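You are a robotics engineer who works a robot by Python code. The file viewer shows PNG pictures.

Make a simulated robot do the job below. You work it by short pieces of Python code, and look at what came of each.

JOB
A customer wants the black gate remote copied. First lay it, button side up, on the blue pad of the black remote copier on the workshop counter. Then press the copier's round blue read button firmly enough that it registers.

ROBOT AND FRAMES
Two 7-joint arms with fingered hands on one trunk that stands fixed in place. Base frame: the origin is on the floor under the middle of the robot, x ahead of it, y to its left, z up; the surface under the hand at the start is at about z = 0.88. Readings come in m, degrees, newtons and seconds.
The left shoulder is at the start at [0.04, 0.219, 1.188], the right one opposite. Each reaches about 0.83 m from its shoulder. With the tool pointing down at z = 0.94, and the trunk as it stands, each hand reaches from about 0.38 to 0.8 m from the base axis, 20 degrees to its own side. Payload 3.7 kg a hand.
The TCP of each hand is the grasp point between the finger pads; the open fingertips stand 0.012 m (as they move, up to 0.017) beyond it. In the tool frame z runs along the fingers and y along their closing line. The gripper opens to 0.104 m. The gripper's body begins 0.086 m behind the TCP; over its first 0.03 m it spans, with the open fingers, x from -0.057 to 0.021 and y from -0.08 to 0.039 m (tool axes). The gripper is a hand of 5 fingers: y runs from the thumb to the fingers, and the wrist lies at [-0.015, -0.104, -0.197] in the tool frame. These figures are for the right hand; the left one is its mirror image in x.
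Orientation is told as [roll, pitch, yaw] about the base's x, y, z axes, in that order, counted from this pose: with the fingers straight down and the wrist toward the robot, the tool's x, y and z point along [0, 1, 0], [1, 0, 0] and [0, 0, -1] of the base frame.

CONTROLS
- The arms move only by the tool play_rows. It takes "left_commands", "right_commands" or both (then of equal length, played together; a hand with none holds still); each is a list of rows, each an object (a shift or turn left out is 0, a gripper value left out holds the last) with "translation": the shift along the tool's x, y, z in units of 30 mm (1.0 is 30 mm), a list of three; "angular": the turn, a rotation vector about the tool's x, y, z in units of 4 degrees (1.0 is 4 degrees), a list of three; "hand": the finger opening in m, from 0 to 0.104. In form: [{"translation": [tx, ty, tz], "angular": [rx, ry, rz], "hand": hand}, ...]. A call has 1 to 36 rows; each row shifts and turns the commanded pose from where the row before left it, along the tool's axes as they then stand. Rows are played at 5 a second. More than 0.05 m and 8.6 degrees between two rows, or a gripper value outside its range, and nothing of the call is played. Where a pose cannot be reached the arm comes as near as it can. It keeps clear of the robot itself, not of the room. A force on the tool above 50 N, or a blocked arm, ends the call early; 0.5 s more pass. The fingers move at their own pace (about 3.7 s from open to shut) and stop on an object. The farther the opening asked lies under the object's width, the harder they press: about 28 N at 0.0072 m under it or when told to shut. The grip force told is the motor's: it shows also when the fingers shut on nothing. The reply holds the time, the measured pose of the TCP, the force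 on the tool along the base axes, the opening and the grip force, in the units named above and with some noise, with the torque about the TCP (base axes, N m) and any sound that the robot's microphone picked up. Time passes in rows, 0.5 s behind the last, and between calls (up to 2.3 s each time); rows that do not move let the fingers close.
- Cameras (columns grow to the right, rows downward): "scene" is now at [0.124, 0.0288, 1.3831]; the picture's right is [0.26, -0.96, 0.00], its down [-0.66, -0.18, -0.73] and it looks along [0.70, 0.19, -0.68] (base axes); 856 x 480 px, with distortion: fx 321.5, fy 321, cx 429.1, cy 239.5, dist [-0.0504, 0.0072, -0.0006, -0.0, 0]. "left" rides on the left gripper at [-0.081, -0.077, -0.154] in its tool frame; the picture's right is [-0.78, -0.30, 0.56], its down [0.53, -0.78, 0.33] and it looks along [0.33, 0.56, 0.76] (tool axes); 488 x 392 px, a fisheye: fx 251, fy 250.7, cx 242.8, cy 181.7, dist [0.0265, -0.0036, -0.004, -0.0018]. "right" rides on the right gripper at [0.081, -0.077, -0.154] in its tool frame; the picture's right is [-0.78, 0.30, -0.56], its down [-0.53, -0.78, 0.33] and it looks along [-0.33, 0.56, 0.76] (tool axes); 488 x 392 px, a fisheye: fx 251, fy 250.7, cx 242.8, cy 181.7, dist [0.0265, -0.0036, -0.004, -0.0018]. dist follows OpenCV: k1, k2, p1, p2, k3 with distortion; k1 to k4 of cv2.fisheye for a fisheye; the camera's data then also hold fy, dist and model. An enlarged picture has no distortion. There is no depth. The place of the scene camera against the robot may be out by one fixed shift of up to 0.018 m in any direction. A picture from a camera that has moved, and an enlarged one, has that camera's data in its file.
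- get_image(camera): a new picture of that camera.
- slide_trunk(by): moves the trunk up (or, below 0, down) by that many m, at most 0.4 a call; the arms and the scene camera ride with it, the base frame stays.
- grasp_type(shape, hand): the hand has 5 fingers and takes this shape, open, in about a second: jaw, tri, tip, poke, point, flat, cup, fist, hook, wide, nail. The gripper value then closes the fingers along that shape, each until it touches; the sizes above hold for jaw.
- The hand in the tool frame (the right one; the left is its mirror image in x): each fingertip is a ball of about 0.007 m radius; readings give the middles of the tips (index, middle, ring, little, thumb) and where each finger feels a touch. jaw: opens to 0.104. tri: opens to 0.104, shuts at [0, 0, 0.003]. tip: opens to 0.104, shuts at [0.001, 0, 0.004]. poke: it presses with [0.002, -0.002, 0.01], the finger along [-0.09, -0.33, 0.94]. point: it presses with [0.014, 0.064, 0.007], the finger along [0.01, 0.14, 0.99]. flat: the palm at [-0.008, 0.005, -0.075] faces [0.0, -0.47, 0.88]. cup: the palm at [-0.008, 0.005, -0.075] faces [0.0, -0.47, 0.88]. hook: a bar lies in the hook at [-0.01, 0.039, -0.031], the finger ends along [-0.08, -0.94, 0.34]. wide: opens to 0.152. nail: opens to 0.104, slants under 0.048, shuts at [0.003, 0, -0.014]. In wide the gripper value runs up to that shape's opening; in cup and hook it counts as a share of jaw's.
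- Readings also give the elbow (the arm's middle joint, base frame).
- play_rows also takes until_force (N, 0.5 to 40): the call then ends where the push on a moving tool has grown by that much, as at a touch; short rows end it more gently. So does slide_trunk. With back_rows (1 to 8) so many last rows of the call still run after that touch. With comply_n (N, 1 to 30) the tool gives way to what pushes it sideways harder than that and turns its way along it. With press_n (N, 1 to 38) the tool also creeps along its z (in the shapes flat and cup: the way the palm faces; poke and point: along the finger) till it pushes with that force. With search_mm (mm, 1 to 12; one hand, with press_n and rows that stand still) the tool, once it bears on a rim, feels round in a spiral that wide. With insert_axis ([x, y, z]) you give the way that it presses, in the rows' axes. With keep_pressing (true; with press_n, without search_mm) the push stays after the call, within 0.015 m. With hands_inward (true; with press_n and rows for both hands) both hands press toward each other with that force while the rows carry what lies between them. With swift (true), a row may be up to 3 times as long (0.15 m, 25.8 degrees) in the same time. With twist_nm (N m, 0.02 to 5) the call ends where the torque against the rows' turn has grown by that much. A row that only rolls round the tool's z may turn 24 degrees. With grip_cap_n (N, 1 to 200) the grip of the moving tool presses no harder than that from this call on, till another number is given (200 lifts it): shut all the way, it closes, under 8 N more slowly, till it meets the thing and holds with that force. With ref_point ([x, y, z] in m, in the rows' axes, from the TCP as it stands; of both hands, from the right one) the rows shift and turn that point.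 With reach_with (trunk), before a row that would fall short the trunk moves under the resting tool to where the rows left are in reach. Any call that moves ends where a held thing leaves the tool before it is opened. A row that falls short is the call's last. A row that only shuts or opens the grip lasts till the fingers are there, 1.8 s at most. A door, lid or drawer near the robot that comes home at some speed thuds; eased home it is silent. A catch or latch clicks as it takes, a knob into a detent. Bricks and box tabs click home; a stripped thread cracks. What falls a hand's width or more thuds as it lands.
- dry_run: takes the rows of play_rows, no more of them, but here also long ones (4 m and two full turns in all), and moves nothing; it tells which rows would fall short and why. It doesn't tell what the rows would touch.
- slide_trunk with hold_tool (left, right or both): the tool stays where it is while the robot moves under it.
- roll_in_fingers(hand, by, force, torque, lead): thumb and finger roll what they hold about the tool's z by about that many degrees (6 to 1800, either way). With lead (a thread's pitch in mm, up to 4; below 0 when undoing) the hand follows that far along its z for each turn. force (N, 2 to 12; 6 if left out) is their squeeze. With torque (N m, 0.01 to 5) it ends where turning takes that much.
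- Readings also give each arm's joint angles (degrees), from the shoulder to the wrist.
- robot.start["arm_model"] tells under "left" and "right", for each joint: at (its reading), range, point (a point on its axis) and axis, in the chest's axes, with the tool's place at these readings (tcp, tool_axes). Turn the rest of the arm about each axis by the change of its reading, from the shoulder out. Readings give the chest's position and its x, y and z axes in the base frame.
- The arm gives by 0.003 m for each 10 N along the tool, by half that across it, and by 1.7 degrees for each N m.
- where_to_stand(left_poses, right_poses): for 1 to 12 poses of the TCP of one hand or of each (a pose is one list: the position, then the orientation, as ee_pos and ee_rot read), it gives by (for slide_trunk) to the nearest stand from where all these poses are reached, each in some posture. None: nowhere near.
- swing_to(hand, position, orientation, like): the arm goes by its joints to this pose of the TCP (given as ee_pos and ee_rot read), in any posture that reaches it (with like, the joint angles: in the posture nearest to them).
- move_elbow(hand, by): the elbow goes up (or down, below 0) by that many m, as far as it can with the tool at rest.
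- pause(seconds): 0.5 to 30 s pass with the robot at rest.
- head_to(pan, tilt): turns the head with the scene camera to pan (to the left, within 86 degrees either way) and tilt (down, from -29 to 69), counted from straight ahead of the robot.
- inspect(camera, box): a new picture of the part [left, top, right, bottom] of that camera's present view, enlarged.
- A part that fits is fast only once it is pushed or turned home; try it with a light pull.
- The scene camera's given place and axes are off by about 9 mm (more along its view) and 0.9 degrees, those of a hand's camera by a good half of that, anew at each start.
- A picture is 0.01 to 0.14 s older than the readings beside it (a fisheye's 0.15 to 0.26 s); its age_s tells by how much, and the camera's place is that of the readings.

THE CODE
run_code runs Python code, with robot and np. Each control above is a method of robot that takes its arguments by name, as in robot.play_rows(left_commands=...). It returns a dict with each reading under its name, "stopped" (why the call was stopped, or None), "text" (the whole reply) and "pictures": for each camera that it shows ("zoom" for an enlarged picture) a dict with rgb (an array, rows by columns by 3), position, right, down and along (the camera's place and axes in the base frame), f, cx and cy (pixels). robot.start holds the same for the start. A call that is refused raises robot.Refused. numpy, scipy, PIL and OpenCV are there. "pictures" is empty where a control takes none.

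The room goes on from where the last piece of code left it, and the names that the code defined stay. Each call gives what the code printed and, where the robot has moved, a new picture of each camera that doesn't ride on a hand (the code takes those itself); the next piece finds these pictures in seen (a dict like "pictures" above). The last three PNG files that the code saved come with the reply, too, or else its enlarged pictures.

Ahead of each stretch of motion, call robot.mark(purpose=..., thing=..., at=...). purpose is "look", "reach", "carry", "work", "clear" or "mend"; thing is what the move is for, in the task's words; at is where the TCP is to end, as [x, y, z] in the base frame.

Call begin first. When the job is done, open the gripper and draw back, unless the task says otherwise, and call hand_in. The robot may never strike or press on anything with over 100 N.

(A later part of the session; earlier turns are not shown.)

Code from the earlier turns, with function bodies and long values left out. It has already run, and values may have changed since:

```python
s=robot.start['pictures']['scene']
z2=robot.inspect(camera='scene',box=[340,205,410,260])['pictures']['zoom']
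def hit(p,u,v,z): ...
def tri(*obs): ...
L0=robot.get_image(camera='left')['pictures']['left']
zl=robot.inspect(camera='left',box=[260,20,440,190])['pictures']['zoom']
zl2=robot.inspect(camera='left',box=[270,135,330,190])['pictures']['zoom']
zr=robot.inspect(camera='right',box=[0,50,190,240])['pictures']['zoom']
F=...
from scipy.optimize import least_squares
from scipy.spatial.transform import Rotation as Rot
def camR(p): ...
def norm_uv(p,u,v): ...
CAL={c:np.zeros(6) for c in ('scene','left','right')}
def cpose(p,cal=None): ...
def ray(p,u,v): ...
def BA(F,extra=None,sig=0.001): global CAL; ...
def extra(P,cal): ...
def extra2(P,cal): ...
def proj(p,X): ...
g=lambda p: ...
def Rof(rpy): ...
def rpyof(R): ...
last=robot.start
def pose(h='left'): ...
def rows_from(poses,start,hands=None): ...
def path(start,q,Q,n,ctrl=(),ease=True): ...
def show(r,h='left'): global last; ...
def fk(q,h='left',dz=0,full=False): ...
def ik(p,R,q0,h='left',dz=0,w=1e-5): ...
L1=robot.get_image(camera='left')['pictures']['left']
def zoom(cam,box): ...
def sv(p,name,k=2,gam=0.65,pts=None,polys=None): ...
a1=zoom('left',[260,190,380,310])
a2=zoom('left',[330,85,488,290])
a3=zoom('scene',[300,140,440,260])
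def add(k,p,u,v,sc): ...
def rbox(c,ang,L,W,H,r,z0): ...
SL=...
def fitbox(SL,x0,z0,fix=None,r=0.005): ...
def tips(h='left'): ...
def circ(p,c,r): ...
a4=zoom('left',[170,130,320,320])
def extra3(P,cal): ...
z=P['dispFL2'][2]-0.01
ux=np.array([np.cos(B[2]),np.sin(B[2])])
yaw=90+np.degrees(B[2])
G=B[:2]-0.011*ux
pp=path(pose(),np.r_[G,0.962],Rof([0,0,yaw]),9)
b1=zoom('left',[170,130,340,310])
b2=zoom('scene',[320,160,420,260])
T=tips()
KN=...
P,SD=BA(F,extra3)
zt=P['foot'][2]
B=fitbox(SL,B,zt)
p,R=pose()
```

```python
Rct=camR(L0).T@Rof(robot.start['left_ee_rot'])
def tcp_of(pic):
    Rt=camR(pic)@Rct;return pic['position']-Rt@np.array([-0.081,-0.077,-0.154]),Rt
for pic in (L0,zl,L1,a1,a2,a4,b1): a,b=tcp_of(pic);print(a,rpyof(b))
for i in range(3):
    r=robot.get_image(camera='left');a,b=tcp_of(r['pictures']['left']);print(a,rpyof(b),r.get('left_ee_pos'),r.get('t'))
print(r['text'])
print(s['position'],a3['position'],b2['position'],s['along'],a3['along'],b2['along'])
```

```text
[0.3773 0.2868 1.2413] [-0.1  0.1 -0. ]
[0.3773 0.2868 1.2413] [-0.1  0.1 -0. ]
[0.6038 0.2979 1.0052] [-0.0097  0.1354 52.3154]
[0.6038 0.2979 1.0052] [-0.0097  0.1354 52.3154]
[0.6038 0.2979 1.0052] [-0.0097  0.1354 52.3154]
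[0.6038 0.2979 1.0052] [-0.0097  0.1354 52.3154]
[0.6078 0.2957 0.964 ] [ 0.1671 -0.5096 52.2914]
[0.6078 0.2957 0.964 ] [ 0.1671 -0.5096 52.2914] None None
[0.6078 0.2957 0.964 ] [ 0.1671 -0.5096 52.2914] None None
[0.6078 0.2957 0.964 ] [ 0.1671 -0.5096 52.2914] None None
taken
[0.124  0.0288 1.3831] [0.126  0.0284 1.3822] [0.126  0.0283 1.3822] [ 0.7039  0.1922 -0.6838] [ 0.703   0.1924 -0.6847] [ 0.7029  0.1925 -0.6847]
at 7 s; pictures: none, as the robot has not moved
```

```python
for p_ in (L0,zl,zl2): p_['grp']='g0'
for p_ in (L1,a1,a2,a4): p_['grp']='g1'
b1['grp']='g2'
def cpose(p,cal=None):
    cal=cal or CAL;c=cal[p['cam']]+cal.get(p.get('grp'),0);R=camR(p)
    return np.array(p['position'])+R@c[:3], R@Rot.from_rotvec(c[3:]).as_matrix()
def BA(F,extra=None,sig=0.001):
    global CAL
    names=list(F);cams=['scene','left','right']+sorted({p['grp'] for k in F for p,_,_ in F[k] if 'grp' in p});n0=6*len(cams)
    obs=[(i,p,np.r_[norm_uv(p,u,v),1]) for i,k in enumerate(names) for p,u,v in F[k]]
    x0=np.r_[np.concatenate([CAL.get(c,np.zeros(6)) for c in cams]),np.concatenate([tri(*F[k])[0] for k in names])]
    def res(x):
        cal={c:x[6*i:6*i+6] for i,c in enumerate(cams)};P=x[n0:].reshape(-1,3);r=[];cache={}
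        for i,p,n in obs:
            if id(p) not in cache: cache[id(p)]=cpose(p,cal)
            o,R=cache[id(p)];d=R.T@(P[i]-o);r+=list((d/np.linalg.norm(d)-n/np.linalg.norm(n))/max(sig*0.7,0.6/p['f']))
        r+=list(cal['scene']/np.array([.006,.006,.009,.009,.009,.009]))
        for c in cams[1:3]: r+=list(cal[c]/np.array([.003,.003,.005,.005,.005,.005]))
        for c in cams[3:]: r+=list(cal[c]/np.array([.001,.001,.001,.003,.003,.003]))
        if extra: r+=extra(dict(zip(names,P)),cal)
        return np.array(r)
    S=least_squares(res,x0,x_scale=0.01);CAL={c:S.x[6*i:6*i+6] for i,c in enumerate(cams)}
    sd=np.sqrt(np.diag(np.linalg.inv(S.jac.T@S.jac)));print('cost',S.cost,CAL)
    return dict(zip(names,S.x[n0:].reshape(-1,3))),dict(zip(names,sd[n0:].reshape(-1,3)))
P,SD=BA(F,extra3)
for k in ('padFL','padFR','padBR','padBL','lire','btn','dispFL2','foot','pl1','pl4'): print(k,P[k],SD[k])
zt=P['foot'][2];B=fitbox(SL,B,zt);print(B,np.degrees(B[2]))
ywall=P['dispFL2'][1]+0.0148;xfront=P['dispFL2'][0]-0.024;ztop=P['dispFL2'][2]
def dcop(X,r=0.008):
    q=np.array([xfront+r-X[0],X[1]-(ywall-r),X[2]-(ztop-r)]);return np.linalg.norm(np.maximum(q,0))+min(q.max(),0)-r
th=[([-0.0012,-0.0464,-0.0536],0.0115),([-0.007,-0.0515,-0.0148],0),([-0.007,-0.0523,-0.0251],0),([-0.001,-0.045,-0.04],0.0095),([-0.0047,-0.0421,0.005],0)]
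ux=np.array([np.cos(B[2]),np.sin(B[2])]);vy=np.array([-ux[1],ux[0]])
for al,sh,yw,tl in ((0.011,0,52.2,0),(0.013,0.002,49,3),(0.014,0.002,48.5,3),(0.015,0.002,49,3)):
    G=B[:2]-al*ux+sh*vy;Rg=Rof([0,0,yw])@Rot.from_euler('y',-tl,degrees=True).as_matrix();pg=np.r_[G,B[6]+0.0125]
    Tt=pg+np.array(last['left_fingertips'])[[0,1,4]]@Rg.T
    print(al,sh,yw,tl,'round',np.round([dcop(pg+Rg@np.array(a))-r for a,r in th],4),'sharp',np.round([dcop(pg+Rg@np.array(a),0)-r for a,r in th],4),'\n  tips u,v,z',np.round(np.c_[(Tt[:,:2]-B[:2])@ux,(Tt[:,:2]-B[:2])@vy,Tt[:,2]-B[6]],4).tolist(),rpyof(Rg))
```

```text
cost 34.91376345952595 {'scene': array([ 0.0067,  0.0069,  0.0065,  0.0035, -0.0011, -0.0002]), 'left': array([-0.0009,  0.0032, -0.0028, -0.0056, -0.0062,  0.0007]), 'right': array([-0.0023,  0.0014,  0.0046, -0.0066,  0.0035, -0.0017]), 'g0': array([-0.0003,  0.0001, -0.0003, -0.0015, -0.0006,  0.0005]), 'g1': array([ 0.0006, -0.0003,  0.0005,  0.0004,  0.0004,  0.0001]), 'g2': array([-0.0004,  0.0006, -0.0002, -0.0009, -0.002 , -0.0003])}
padFL [0.6578 0.2188 0.9377] [0.0009 0.0009 0.0012]
padFR [0.6573 0.1394 0.9379] [0.0011 0.001  0.0012]
padBR [0.7766 0.1386 0.938 ] [0.0015 0.0011 0.0012]
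padBL [0.7775 0.2177 0.9378] [0.0014 0.0011 0.0012]
lire [0.6068 0.0499 0.9457] [0.0014 0.0012 0.0014]
btn [0.6058 0.2945 0.9048] [0.0008 0.0008 0.0011]
dispFL2 [0.5929 0.2345 0.9366] [0.0008 0.0008 0.001 ]
foot [0.5751 0.2431 0.8818] [0.0013 0.0009 0.0016]
pl1 [0.6763 0.3828 0.8836] [0.0011 0.0012 0.0015]
pl4 [0.5967 0.3841 0.8832] [0.0009 0.0011 0.0013]
res mm [-0.3  0.1  0.2  0.4 -0.   0.6 -0.1  0.2  0.1  0.4 -0.4 -0.2 -0.3 -0.3
 -0.6 -0.  -0.2 -0.2 -0.1  0.1 -0.2  0.2  0.1  0.3 -0.6]
[ 0.6154  0.2876 -0.6616  0.0692  0.035   0.0131  0.8807] -37.90842852337707
0.011 0 52.2 0 round [ 0.0044  0.0001 -0.0006 -0.      0.0089] sharp [ 0.0012  0.0001 -0.0006 -0.0006  0.0089] 
  tips u,v,z [[-0.0028, 0.0314, 0.0087], [-0.0202, 0.0305, 0.0094], [-0.0105, -0.0308, 0.0097]] [ 0.   0.  52.2]
0.013 0.002 49 3 round [0.009  0.0049 0.0047 0.0056 0.0128] sharp [0.0057 0.0049 0.0047 0.0051 0.0128] 
  tips u,v,z [[-0.0028, 0.0329, 0.0091], [-0.0203, 0.0329, 0.0089], [-0.0141, -0.0288, 0.0097]] [-3.  0. 49.]
0.014 0.002 48.5 3 round [0.0098 0.0058 0.0057 0.0065 0.0137] sharp [0.0064 0.0058 0.0055 0.006  0.0137] 
  tips u,v,z [[-0.0036, 0.0328, 0.0091], [-0.021, 0.033, 0.0089], [-0.0154, -0.0288, 0.0097]] [-3.   0.  48.5]
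0.015 0.002 49 3 round [0.0101 0.0062 0.0061 0.0069 0.0141] sharp [0.0067 0.0061 0.0059 0.0063 0.0141] 
  tips u,v,z [[-0.0048, 0.0329, 0.0091], [-0.0223, 0.0329, 0.0089], [-0.0161, -0.0288, 0.0097]] [-3.  0. 49.]
at 7 s; pictures: none, as the robot has not moved
```

```python
G=B[:2]-0.014*ux+0.002*vy;pg=np.r_[G,B[6]+0.0122];Rg=Rof([-3,0,48.5])
robot.mark(purpose='reach',thing='black gate remote',at=list(map(float,pg)))
st=pose();pp=path(st,pg,Rg,12,ctrl=[np.r_[G,0.93],np.r_[G,0.905]])
rv=Rot.from_matrix(st[1].T@Rg).as_rotvec()
pp=[(a,st[1]@Rot.from_rotvec(rv*min(1,(i+1)/6)).as_matrix()) for i,(a,b) in enumerate(pp)]
show(robot.play_rows(left_commands=rows_from(pp,st),until_force=4));print(pg)
c1=zoom('left',[190,150,330,290]);c2=zoom('scene',[335,195,405,260])
T=tips();print(T)
sv(c1,'a.png',gam=.55,polys=[circ(c1,t,0.007) for t in T[[0,1,4]]]);sv(c2,'c.png',k=1.5,gam=.55)
```

```text
stopped: None
t: 10.9
left_ee_pos: [0.6049, 0.2974, 0.8935]
left_ee_rot: [-3.1, 0.4, 48.5]
left_wrist_force: [-0.4, 0.2, 0.7]
left_torque: [0.04, -0.04, 0.01]
left_opening: 0.0471
left_grasp_force: 0.1
left_shape: tri
left_fingertips: [[-0.0083, 0.0314, 0.0038], [0.0091, 0.0305, 0.0031], [0.0251, -0.007, -0.0548], [0.0375, -0.008, -0.0619], [-0.0004, -0.0308, 0.0028]]
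left_touch: [-, [0.0131, 0.0294, 0.0121], -, -, -]
left_joint angles: [74.1, 41.3, -83.0, 82.8, 41.6, -83.2, 94.6]
left_elbow: [0.2825, 0.4152, 1.1226]
left joints allow a turn about the tool's z of: [130.0, -70.0]
chest position: [0.004, 0.0016, 1.187]
[0.6056 0.2978 0.8929]
[[0.6321 0.3153 0.8899]
 [0.6184 0.3261 0.8897]
 [0.5795 0.311  0.9469]
 [0.5693 0.3188 0.9533]
 [0.5849 0.274  0.8909]]
at 11 s; pictures: scene, a.png, c.png
```

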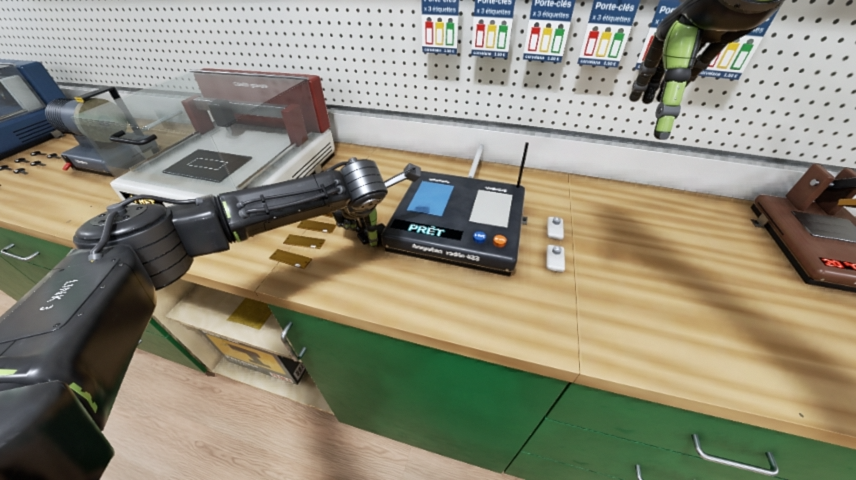

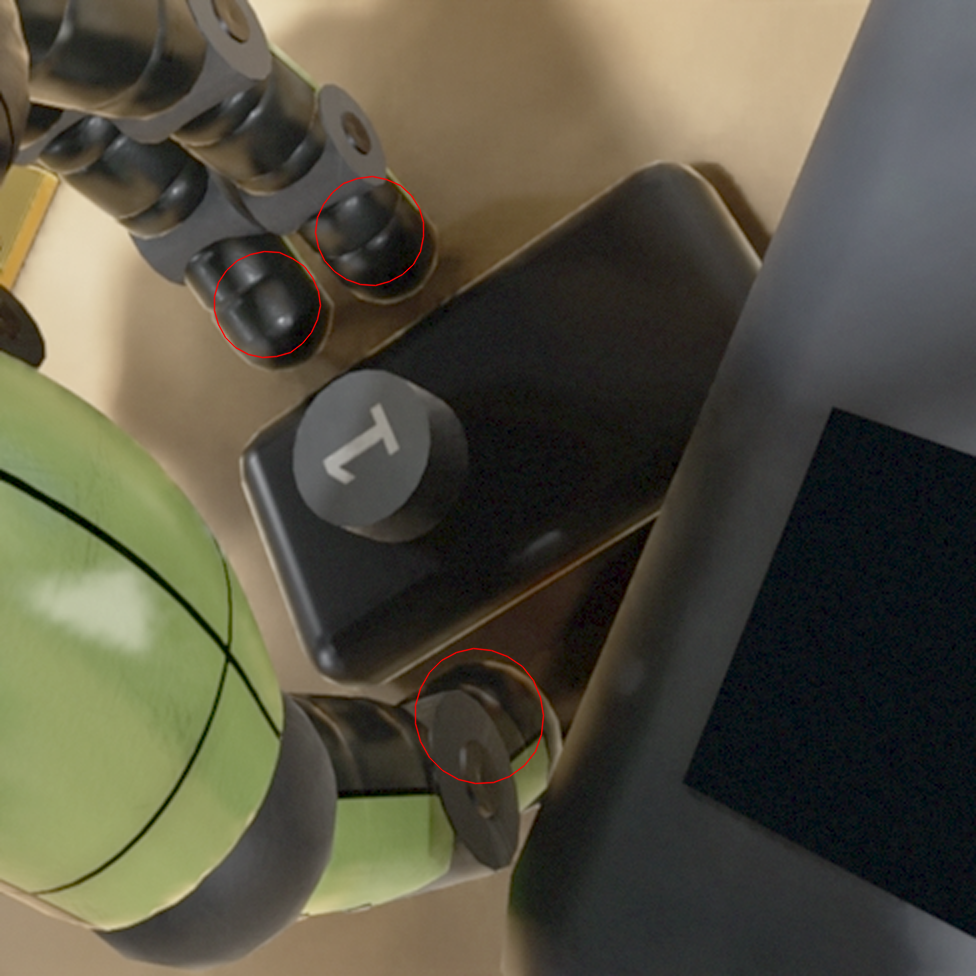

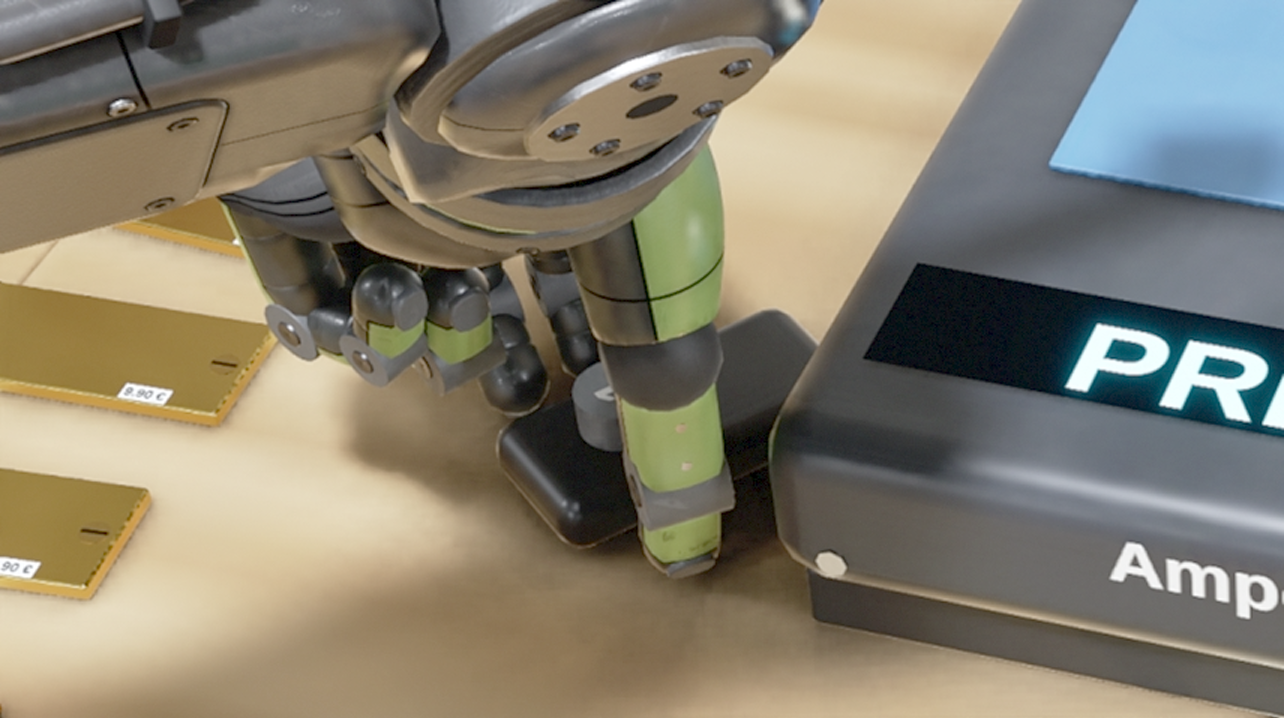

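```python
show(robot.play_rows(left_commands=[{'hand':0.026}],grip_cap_n=12))
c1=zoom('left',[190,150,330,290]);c2=zoom('scene',[335,195,405,260])
sv(c1,'a.png',gam=.55);sv(c2,'c.png',k=1.5,gam=.55)
```

```text
stopped: None
t: 11.8
left_ee_pos: [0.6047, 0.2975, 0.8931]
left_ee_rot: [-3.1, 0.4, 48.5]
left_wrist_force: [-0.3, 0.2, 0.0]
left_mean force: [0.02, -0.01, 0.59]
left_torque: [-0.01, 0.03, 0.0]
left_opening: 0.0347
left_grasp_force: 12.1
left_shape: tri
left_fingertips: [[-0.0095, 0.024, 0.0039], [0.0086, 0.0236, 0.0024], [0.0248, -0.0072, -0.0599], [0.0352, -0.0076, -0.0648], [-0.0006, -0.0228, 0.0018]]
left_touch: [[-0.0092, 0.0187, 0.0037], [0.0091, 0.0191, 0.0031], -, -, [0.0004, -0.0166, 0.0026]]
left_joint angles: [74.0, 41.4, -83.0, 82.8, 41.6, -83.2, 94.7]
left_elbow: [0.2825, 0.4152, 1.1226]
left joints allow a turn about the tool's z of: [130.0, -70.0]
chest position: [0.004, 0.0016, 1.1869]
at 12 s; pictures: scene, a.png, c.png
```

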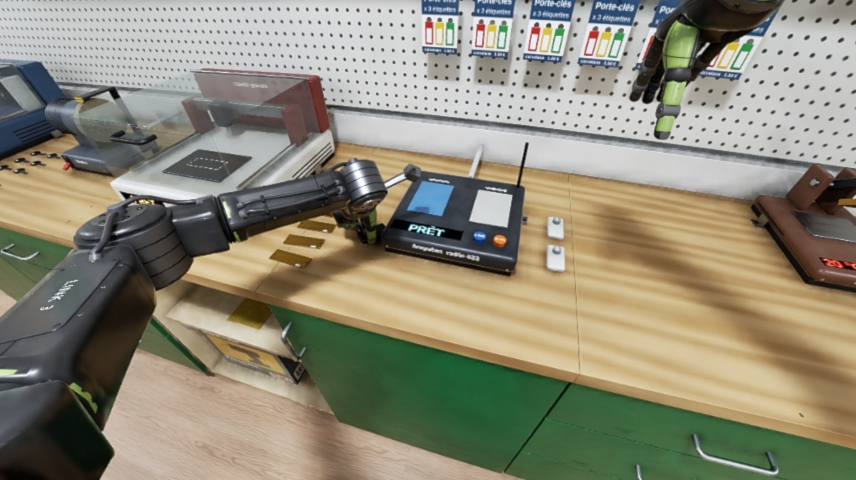

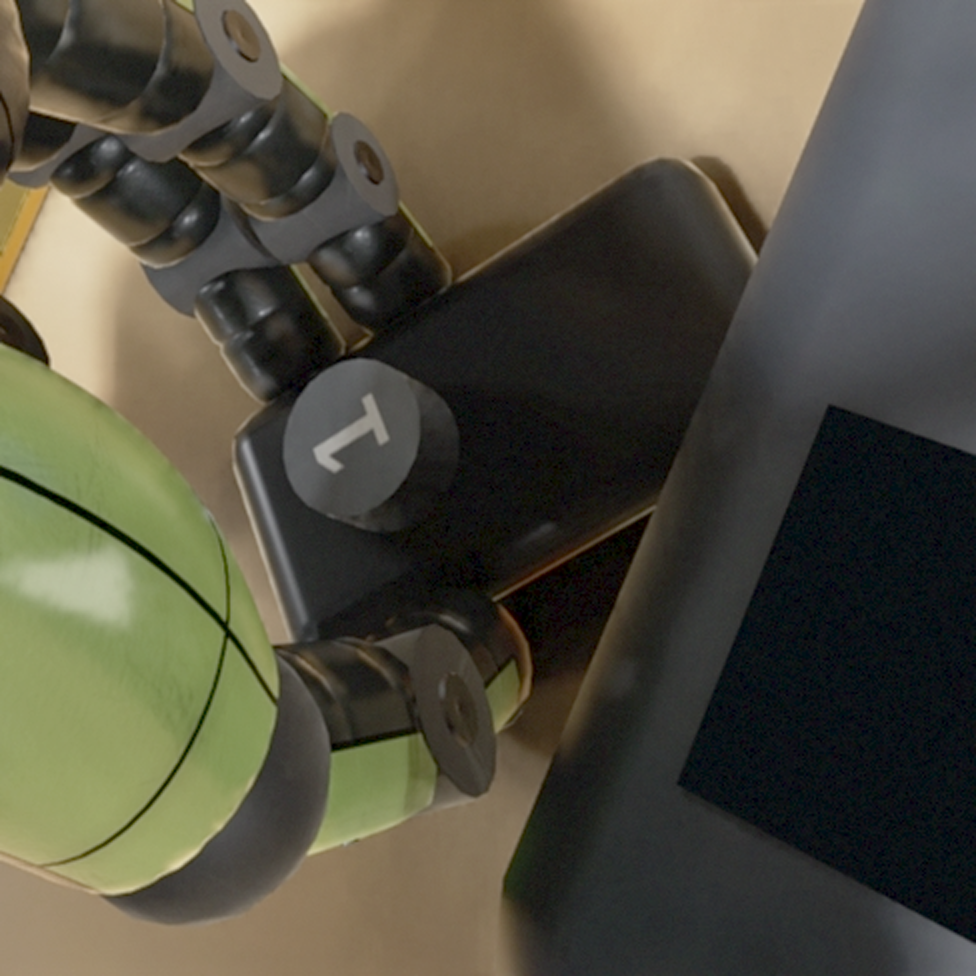

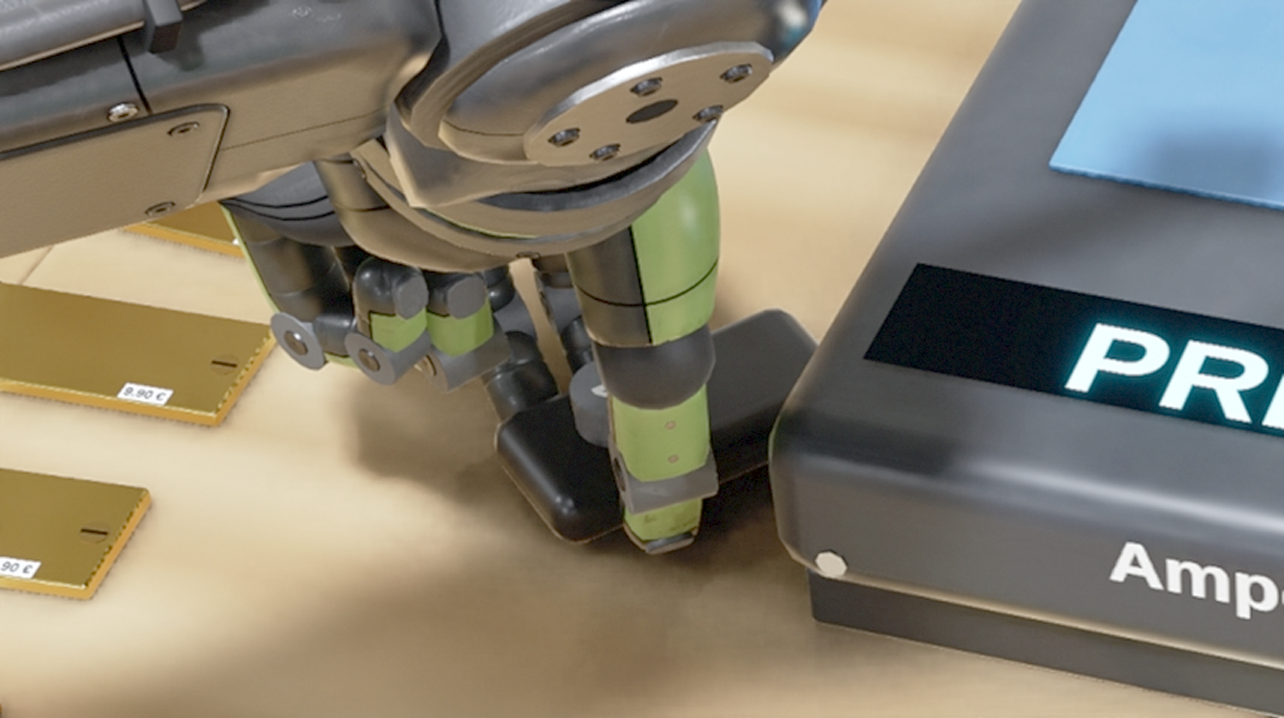

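```python
pc=np.mean([P[k] for k in ('padFL','padFR','padBR','padBL')],axis=0)
st=pose();pgr=st[0].copy();off=np.r_[pgr[:2]-(B[:2]+0.0008*vy),pgr[2]-0.881]
pl=pc+off;print(pc,off,pl)
from scipy.interpolate import CubicSpline, PchipInterpolator
def spath(st,way,Q,n):
    W=np.array([st[0]]+list(way));d=np.r_[0,np.cumsum(np.linalg.norm(np.diff(W,axis=0),axis=1))];f=PchipInterpolator(d/d[-1],W)
    rv=Rot.from_matrix(st[1].T@Q).as_rotvec();o=[]
    for i in range(1,n+1):
        t=i/n;t=t*t*(3-2*t);o.append((f(t),st[1]@Rot.from_rotvec(rv*t).as_matrix()))
    return o
way=[pgr+[-0.001,0.005,0.015],pgr+[0,0.008,0.055],pgr+[0.012,-0.004,0.088],(pgr+pl)/2*[1,1,0]+[0,0,0.992],pl+[-0.012,0.012,0.032],pl+[0,0,0.014]]
pp=spath(st,way,st[1],17);rows=rows_from(pp,st)
d=robot.dry_run(left_commands=rows_from(pp+[(pl,st[1])],st))['text'];print(d)
if 'short' not in d.split('\n')[0] or 'no ' in d.split('\n')[0]:
    robot.mark(purpose='carry',thing='black gate remote',at=list(map(float,pl)))
    show(robot.play_rows(left_commands=rows))
    d1=zoom('left',[170,110,370,330]);d2=zoom('scene',[385,160,475,240]);d3=zoom('right',[10,55,105,150])
    sv(d1,'a.png',gam=.7);sv(d2,'b.png',k=1.5,gam=.7);sv(d3,'c.png',gam=.7)
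```

```text
[0.7173 0.1786 0.9378] [-0.0112  0.0093  0.0121] [0.7061 0.1879 0.9499]
every row is in reach
left fingertips at the last pose, as now bent (base frame): [[0.729, 0.199, 0.945], [0.715, 0.211, 0.945], [0.68, 0.201, 1.007], [0.671, 0.207, 1.012], [0.692, 0.17, 0.947]]
stopped: None
t: 16.4
left_ee_pos: [0.704, 0.1881, 0.9624]
left_ee_rot: [-3.2, 0.2, 48.4]
left_wrist_force: [-0.4, -0.6, -0.5]
left_torque: [-0.01, 0.05, -0.01]
left_opening: 0.0332
left_grasp_force: 12.1
left_shape: tri
left_fingertips: [[-0.0095, 0.024, 0.0039], [0.0086, 0.0236, 0.0024], [0.025, -0.0034, -0.0662], [0.0377, -0.0057, -0.0701], [-0.0006, -0.0228, 0.0018]]
left_touch: [[-0.0092, 0.0198, 0.0041], [0.0091, 0.0193, 0.0033], -, -, [0.0004, -0.0171, 0.0017]]
left_joint angles: [83.6, 11.7, -80.0, 44.0, 43.3, -82.6, 83.0]
left_elbow: [0.3535, 0.2627, 1.1547]
left joints allow a turn about the tool's z of: [100.0, -10.0]
chest position: [0.004, 0.0005, 1.1869]
at 16 s; pictures: scene, a.png, b.png, c.png
```

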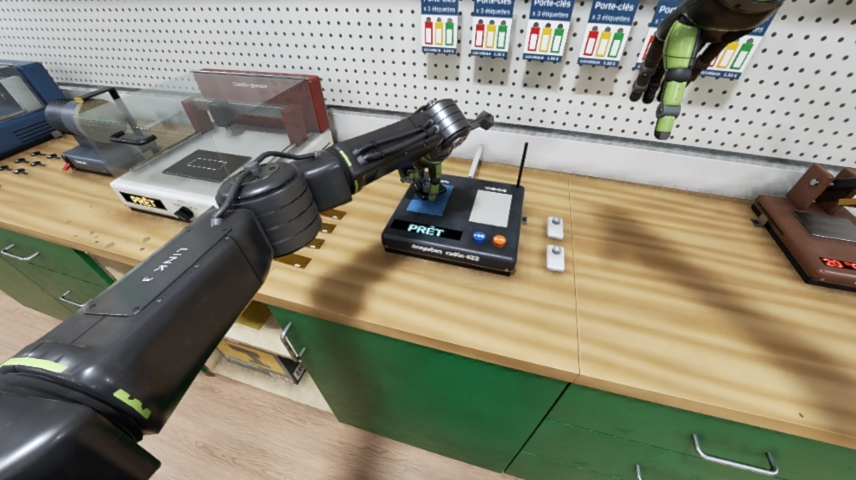

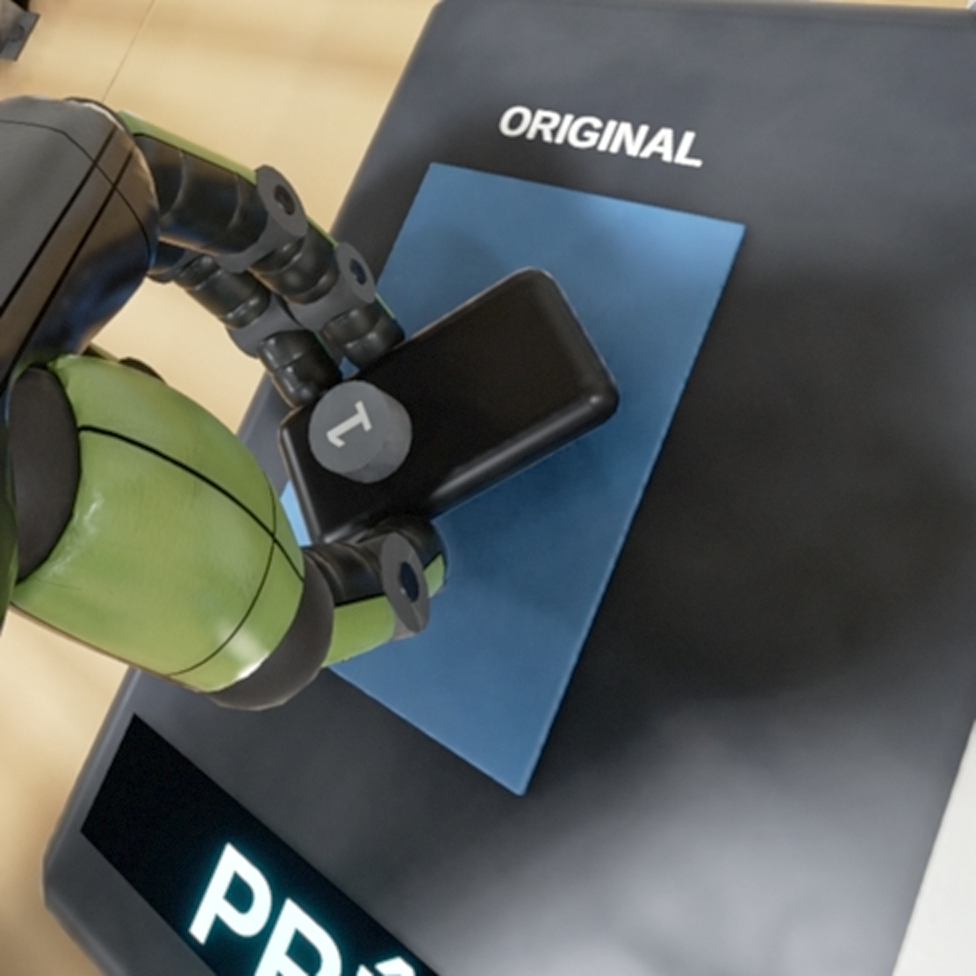

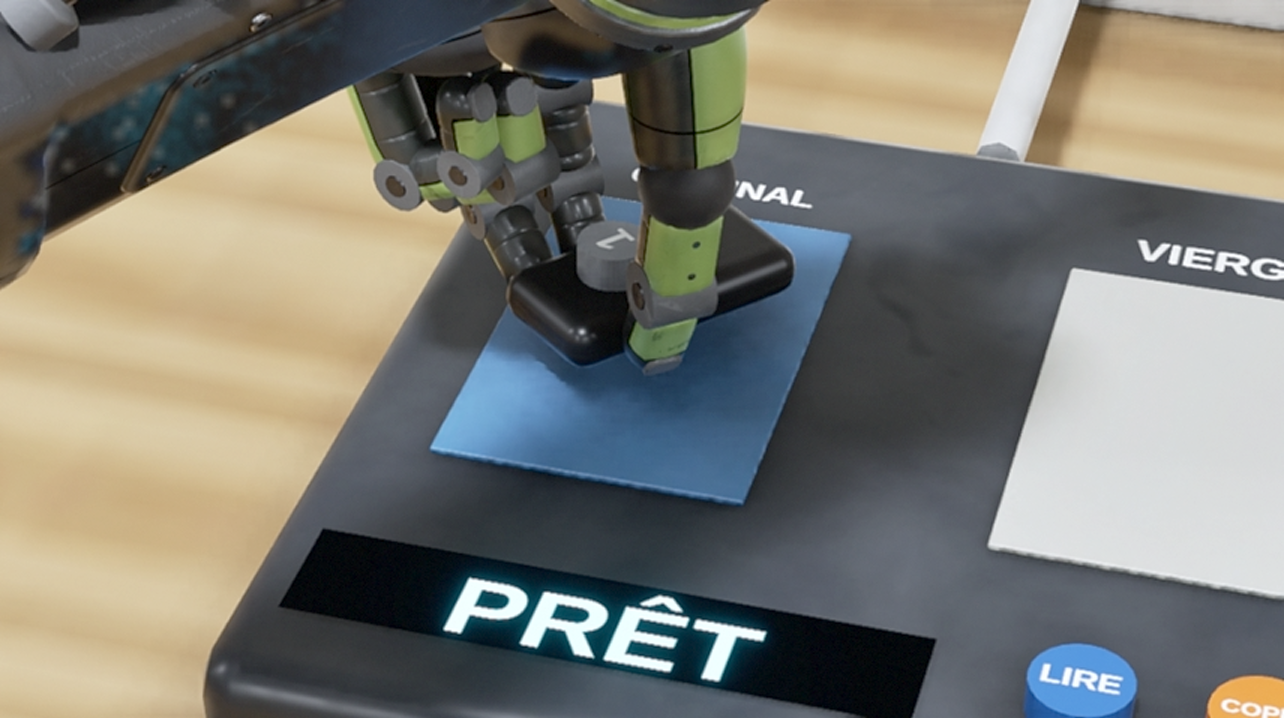

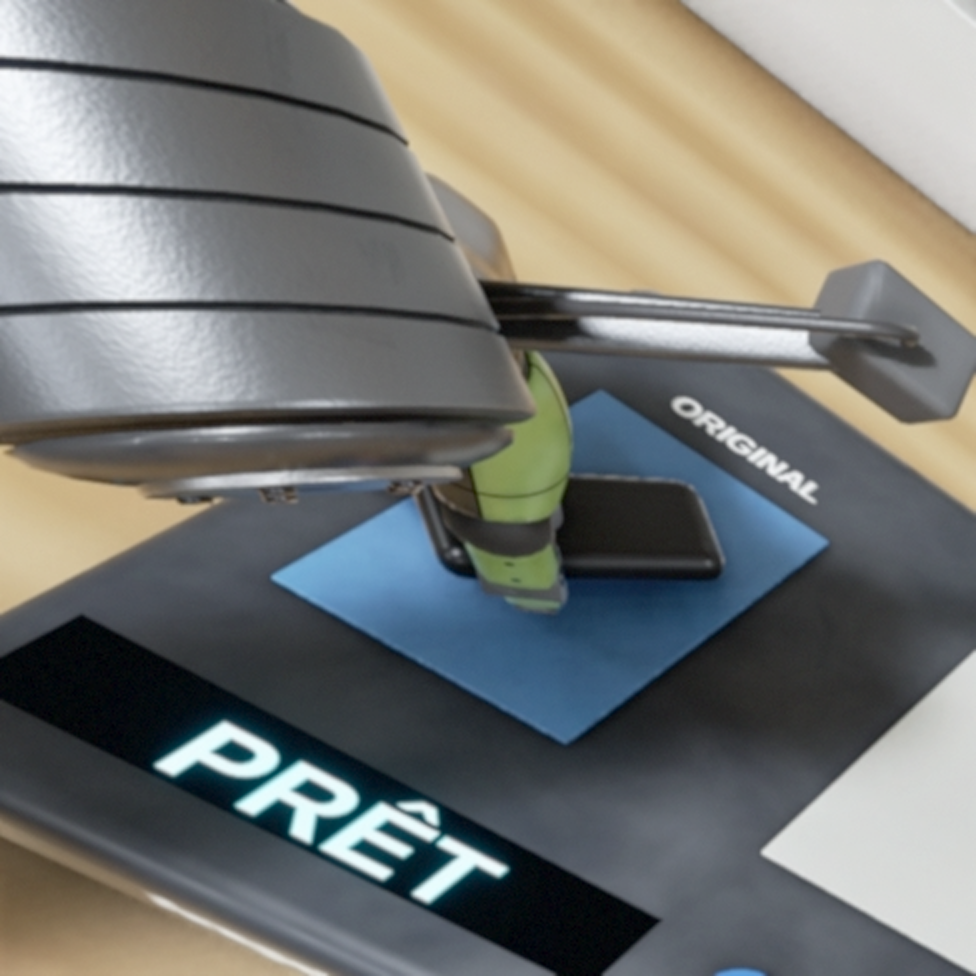

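```python
X,e=tri((d1,353/2,427/2),(d2,612/1.5,240/1.5));print('button',X,e)
print('pad',tri((d1,524/2,794/2),(d2,743/1.5,501/1.5),(d3,566/2,744/2)),tri((d1,745/2,225/2),(d2,851/1.5,234/1.5),(d3,830/2,544/2)))
cen=X[:2]+0.0118*ux;print('centre',cen,'pad',pc,'gap',X[2]-0.024-pc[2])
st=pose();dxy=np.clip(pc[:2]-cen,-0.003,0.003)
end=np.r_[st[0][:2]+dxy,0.9475]
zs=[0.25,0.5,0.68,0.78,0.86,0.93,1.0]
pp=[(np.r_[st[0][:2]+dxy*min(1,t*2),st[0][2]+(end[2]-st[0][2])*t],st[1]) for t in zs]
show(robot.play_rows(left_commands=rows_from(pp,st),until_force=2.5))
```

```text
button [0.7081 0.1857 0.9714] [np.float64(0.0009240103942725196), np.float64(0.0009240103942724222)]
pad (array([0.6591, 0.1397, 0.9367]), [np.float64(0.00010526576934491384), np.float64(0.00023306791684911556), np.float64(0.00023888164432270785)]) (array([0.7781, 0.1388, 0.9372]), [np.float64(0.0006686972510553862), np.float64(0.00011918848371618187), np.float64(0.0007658283946196319)])
centre [0.7174 0.1784] pad [0.7173 0.1786 0.9378] gap 0.009558296790698528
stopped: None
t: 18.1
left_ee_pos: [0.7051, 0.1882, 0.9487]
left_ee_rot: [-3.2, 0.1, 48.4]
left_wrist_force: [0.0, 0.1, 1.0]
left_torque: [0.0, -0.04, -0.01]
left_opening: 0.0332
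left_grasp_force: 12.3
left_shape: tri
left_fingertips: [[-0.0095, 0.024, 0.0039], [0.0086, 0.0236, 0.0024], [0.025, -0.0034, -0.0662], [0.0377, -0.0057, -0.0701], [-0.0006, -0.0228, 0.0018]]
left_touch: [[-0.0093, 0.0196, 0.0037], [0.0083, 0.0186, 0.0029], -, -, [0.0005, -0.0171, 0.002]]
left_joint angles: [82.5, 11.4, -80.0, 43.3, 42.7, -81.4, 83.4]
left_elbow: [0.3521, 0.261, 1.1492]
left joints allow a turn about the tool's z of: [100.0, -10.0]
chest position: [0.0039, 0.0004, 1.1869]
at 18 s; pictures: scene
```

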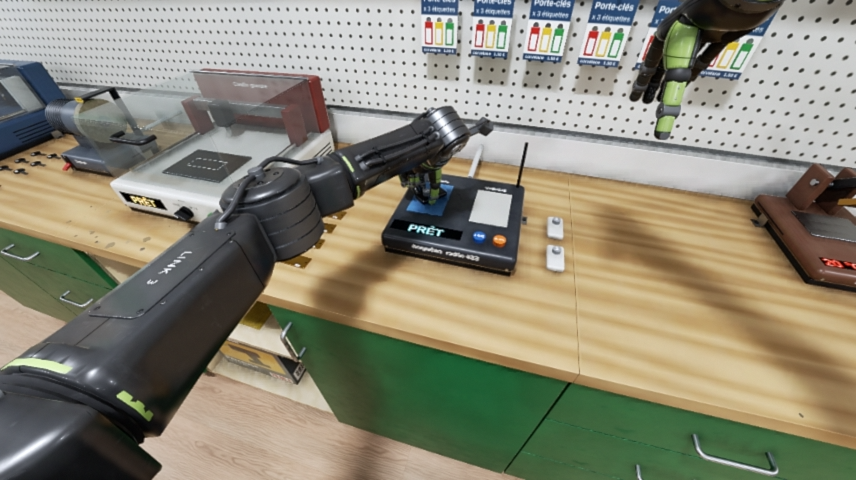

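```python
st=pose();bt=P['lire'].copy()
robot.mark(purpose='clear',thing='black gate remote',at=list(map(float,st[0]+[0,0,0.045])))
r=robot.play_rows(left_commands=[{'hand':0.052}]);show(r)
assert r['left_grasp_force']<1 and r['left_opening']>0.045
st=pose();Rp=Rof([0,-8,8]);ab=np.r_[bt[:2],0.995]
way=[st[0]+[0,0,0.02],st[0]+[-0.004,-0.005,0.046],(st[0]+ab)/2*[1,1,0]+[0,0,1.01],ab]
pp=spath(st,way,Rp,16)
rv=Rot.from_matrix(st[1].T@Rp).as_rotvec();sm=lambda t:(lambda u:u*u*(3-2*u))(min(1,max(0,t)))
pp=[(a,st[1]@Rot.from_rotvec(rv*sm((i+1-4)/12)).as_matrix()) for i,(a,b) in enumerate(pp)]
rows=rows_from(pp,st);d=robot.dry_run(left_commands=rows_from(pp+[(bt,Rp)],st))['text'];print(d)
assert d.startswith('every row')
robot.mark(purpose='reach',thing='round blue read button',at=list(map(float,ab)))
r=robot.play_rows(left_commands=rows);print(r['stopped'],r['left_ee_pos']);last=r
assert r['stopped'] is None
show(robot.grasp_type(shape='poke',hand='left'))
L2=robot.get_image(camera='left')['pictures']['left'];L2['cam']='left'
e1=zoom('left',[190,150,370,330]);e2=zoom('scene',[390,160,530,265])
sv(L2,'a.png',gam=.8);sv(e1,'b.png',gam=.8);sv(e2,'c.png',k=1.5,gam=.8)
```

```text
stopped: None
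t: 19.6
left_ee_pos: [0.7053, 0.1886, 0.9488]
left_ee_rot: [-3.1, 0.0, 48.4]
left_wrist_force: [-0.6, -0.6, 3.9]
left_mean force: [-0.23, -0.24, 1.66]
left_torque: [0.1, -0.05, 0.02]
left_opening: 0.0551
left_grasp_force: 0.1
left_shape: tri
left_fingertips: [[-0.0089, 0.0331, 0.0049], [0.0086, 0.0376, 0.0044], [0.0247, -0.0069, -0.0566], [0.0366, -0.0078, -0.0633], [-0.0001, -0.0331, 0.003]]
left_touch: [-, [0.0062, 0.0371, 0.0116], -, -, -]
left_joint angles: [82.5, 11.3, -80.1, 42.9, 42.5, -81.3, 83.3]
left_elbow: [0.3547, 0.2637, 1.1508]
left joints allow a turn about the tool's z of: [100.0, -10.0]
chest position: [0.004, -0.0002, 1.1877]
every row is in reach
left fingertips at the last pose, as now bent (base frame): [[0.642, 0.044, 0.946], [0.644, 0.062, 0.947], [0.589, 0.071, 1.0], [0.586, 0.083, 1.007], [0.575, 0.044, 0.938]]
None [0.6046, 0.0463, 0.994]
stopped: None
t: 24.9
left_ee_pos: [0.6045, 0.046, 0.9945]
left_ee_rot: [-0.1, -7.7, 8.4]
left_wrist_force: [-0.7, 1.0, -0.4]
left_torque: [-0.01, 0.0, 0.01]
left_opening: 0.0002
left_grasp_force: 0.1
left_shape: poke
left_fingertips: [[-0.0003, 0.0053, 0.0043], [0.0091, -0.0028, -0.0423], [0.0251, -0.0067, -0.0526], [0.0391, -0.0079, -0.0564], [-0.0105, 0.002, -0.0391]]
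left_joint angles: [84.2, 19.8, -84.1, 88.6, 40.7, -83.1, 77.9]
left_elbow: [0.3447, 0.3072, 1.1579]
chest position: [0.004, -0.0018, 1.1879]
at 25 s; pictures: scene, a.png, b.png, c.png
```

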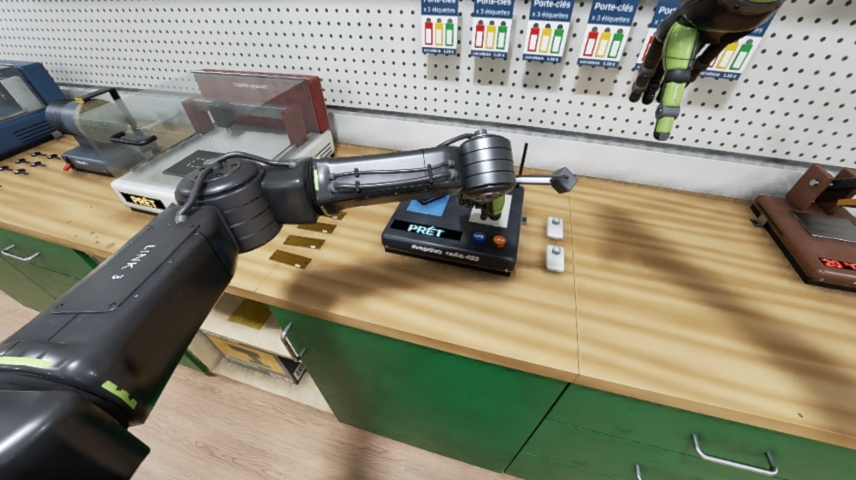

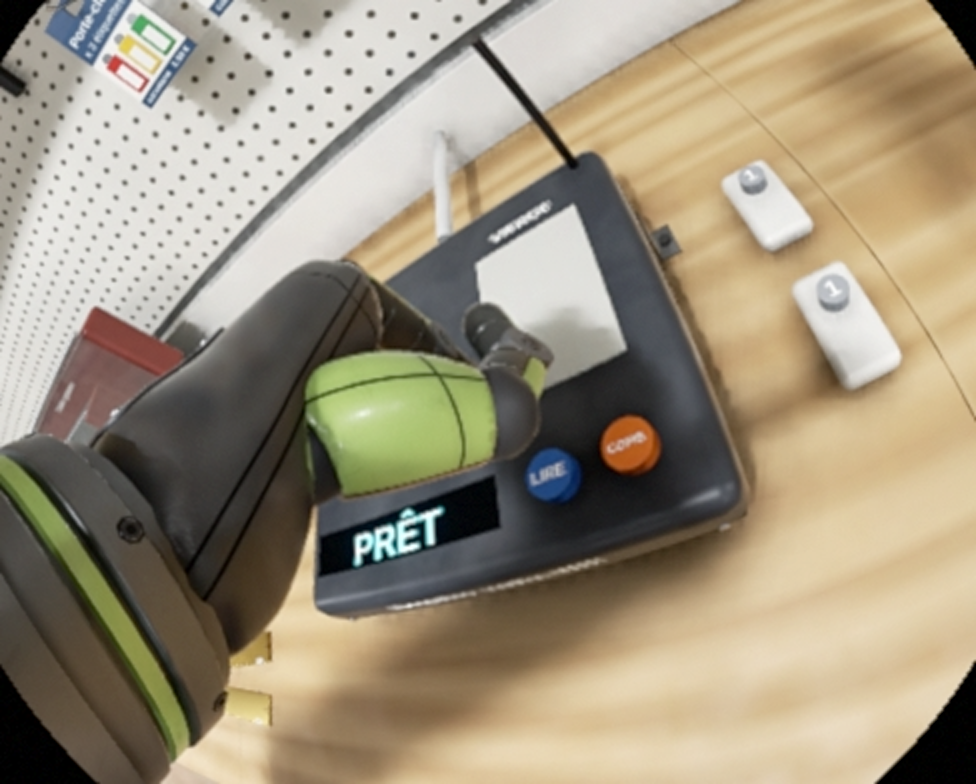

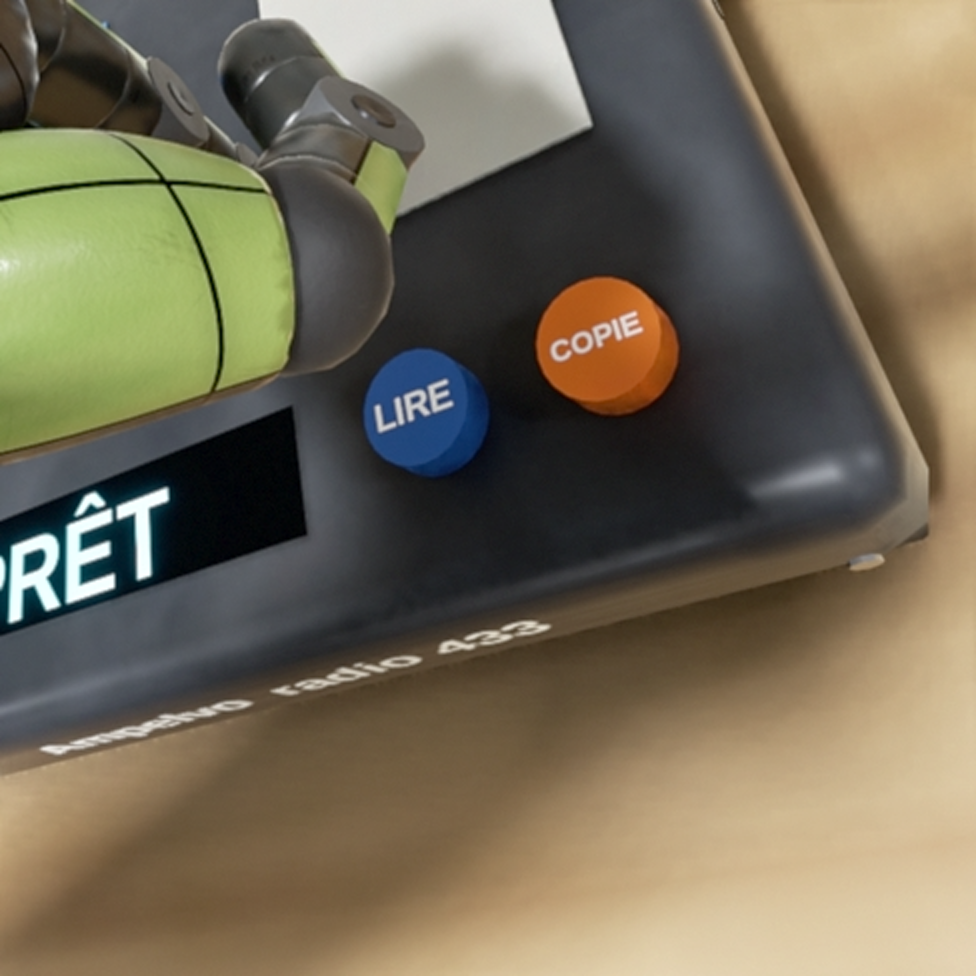

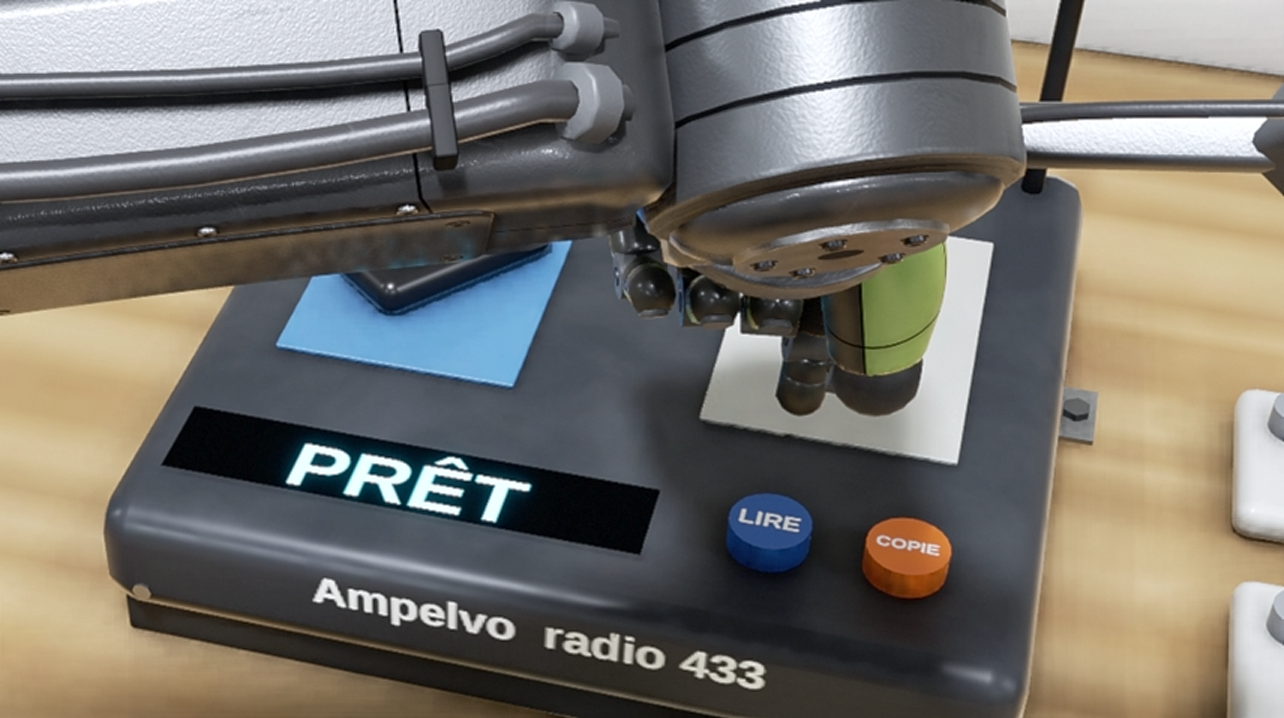

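```python
X,e=tri((e1,414/2,407/2),(e2,769/1.5,521/1.5),(zr,284,335));print(X,e,bt, hit(e1,414/2,407/2,bt[2]))
print(tips()[0],proj(e2,tips()[0])*1.5)
e3=zoom('right',[0,50,130,180]);sv(e3,'a.png',gam=.8)
```

```text
[0.6073 0.0502 0.9455] [np.float64(0.0012158029030015264), np.float64(0.0005688523126659353), np.float64(0.0012011026181115586)] [0.6068 0.0499 0.9457] [0.6081 0.0512 0.9457]
[0.6103 0.0465 0.9909] [[802.1606 394.0219]]
at 25 s; pictures: a.png
```

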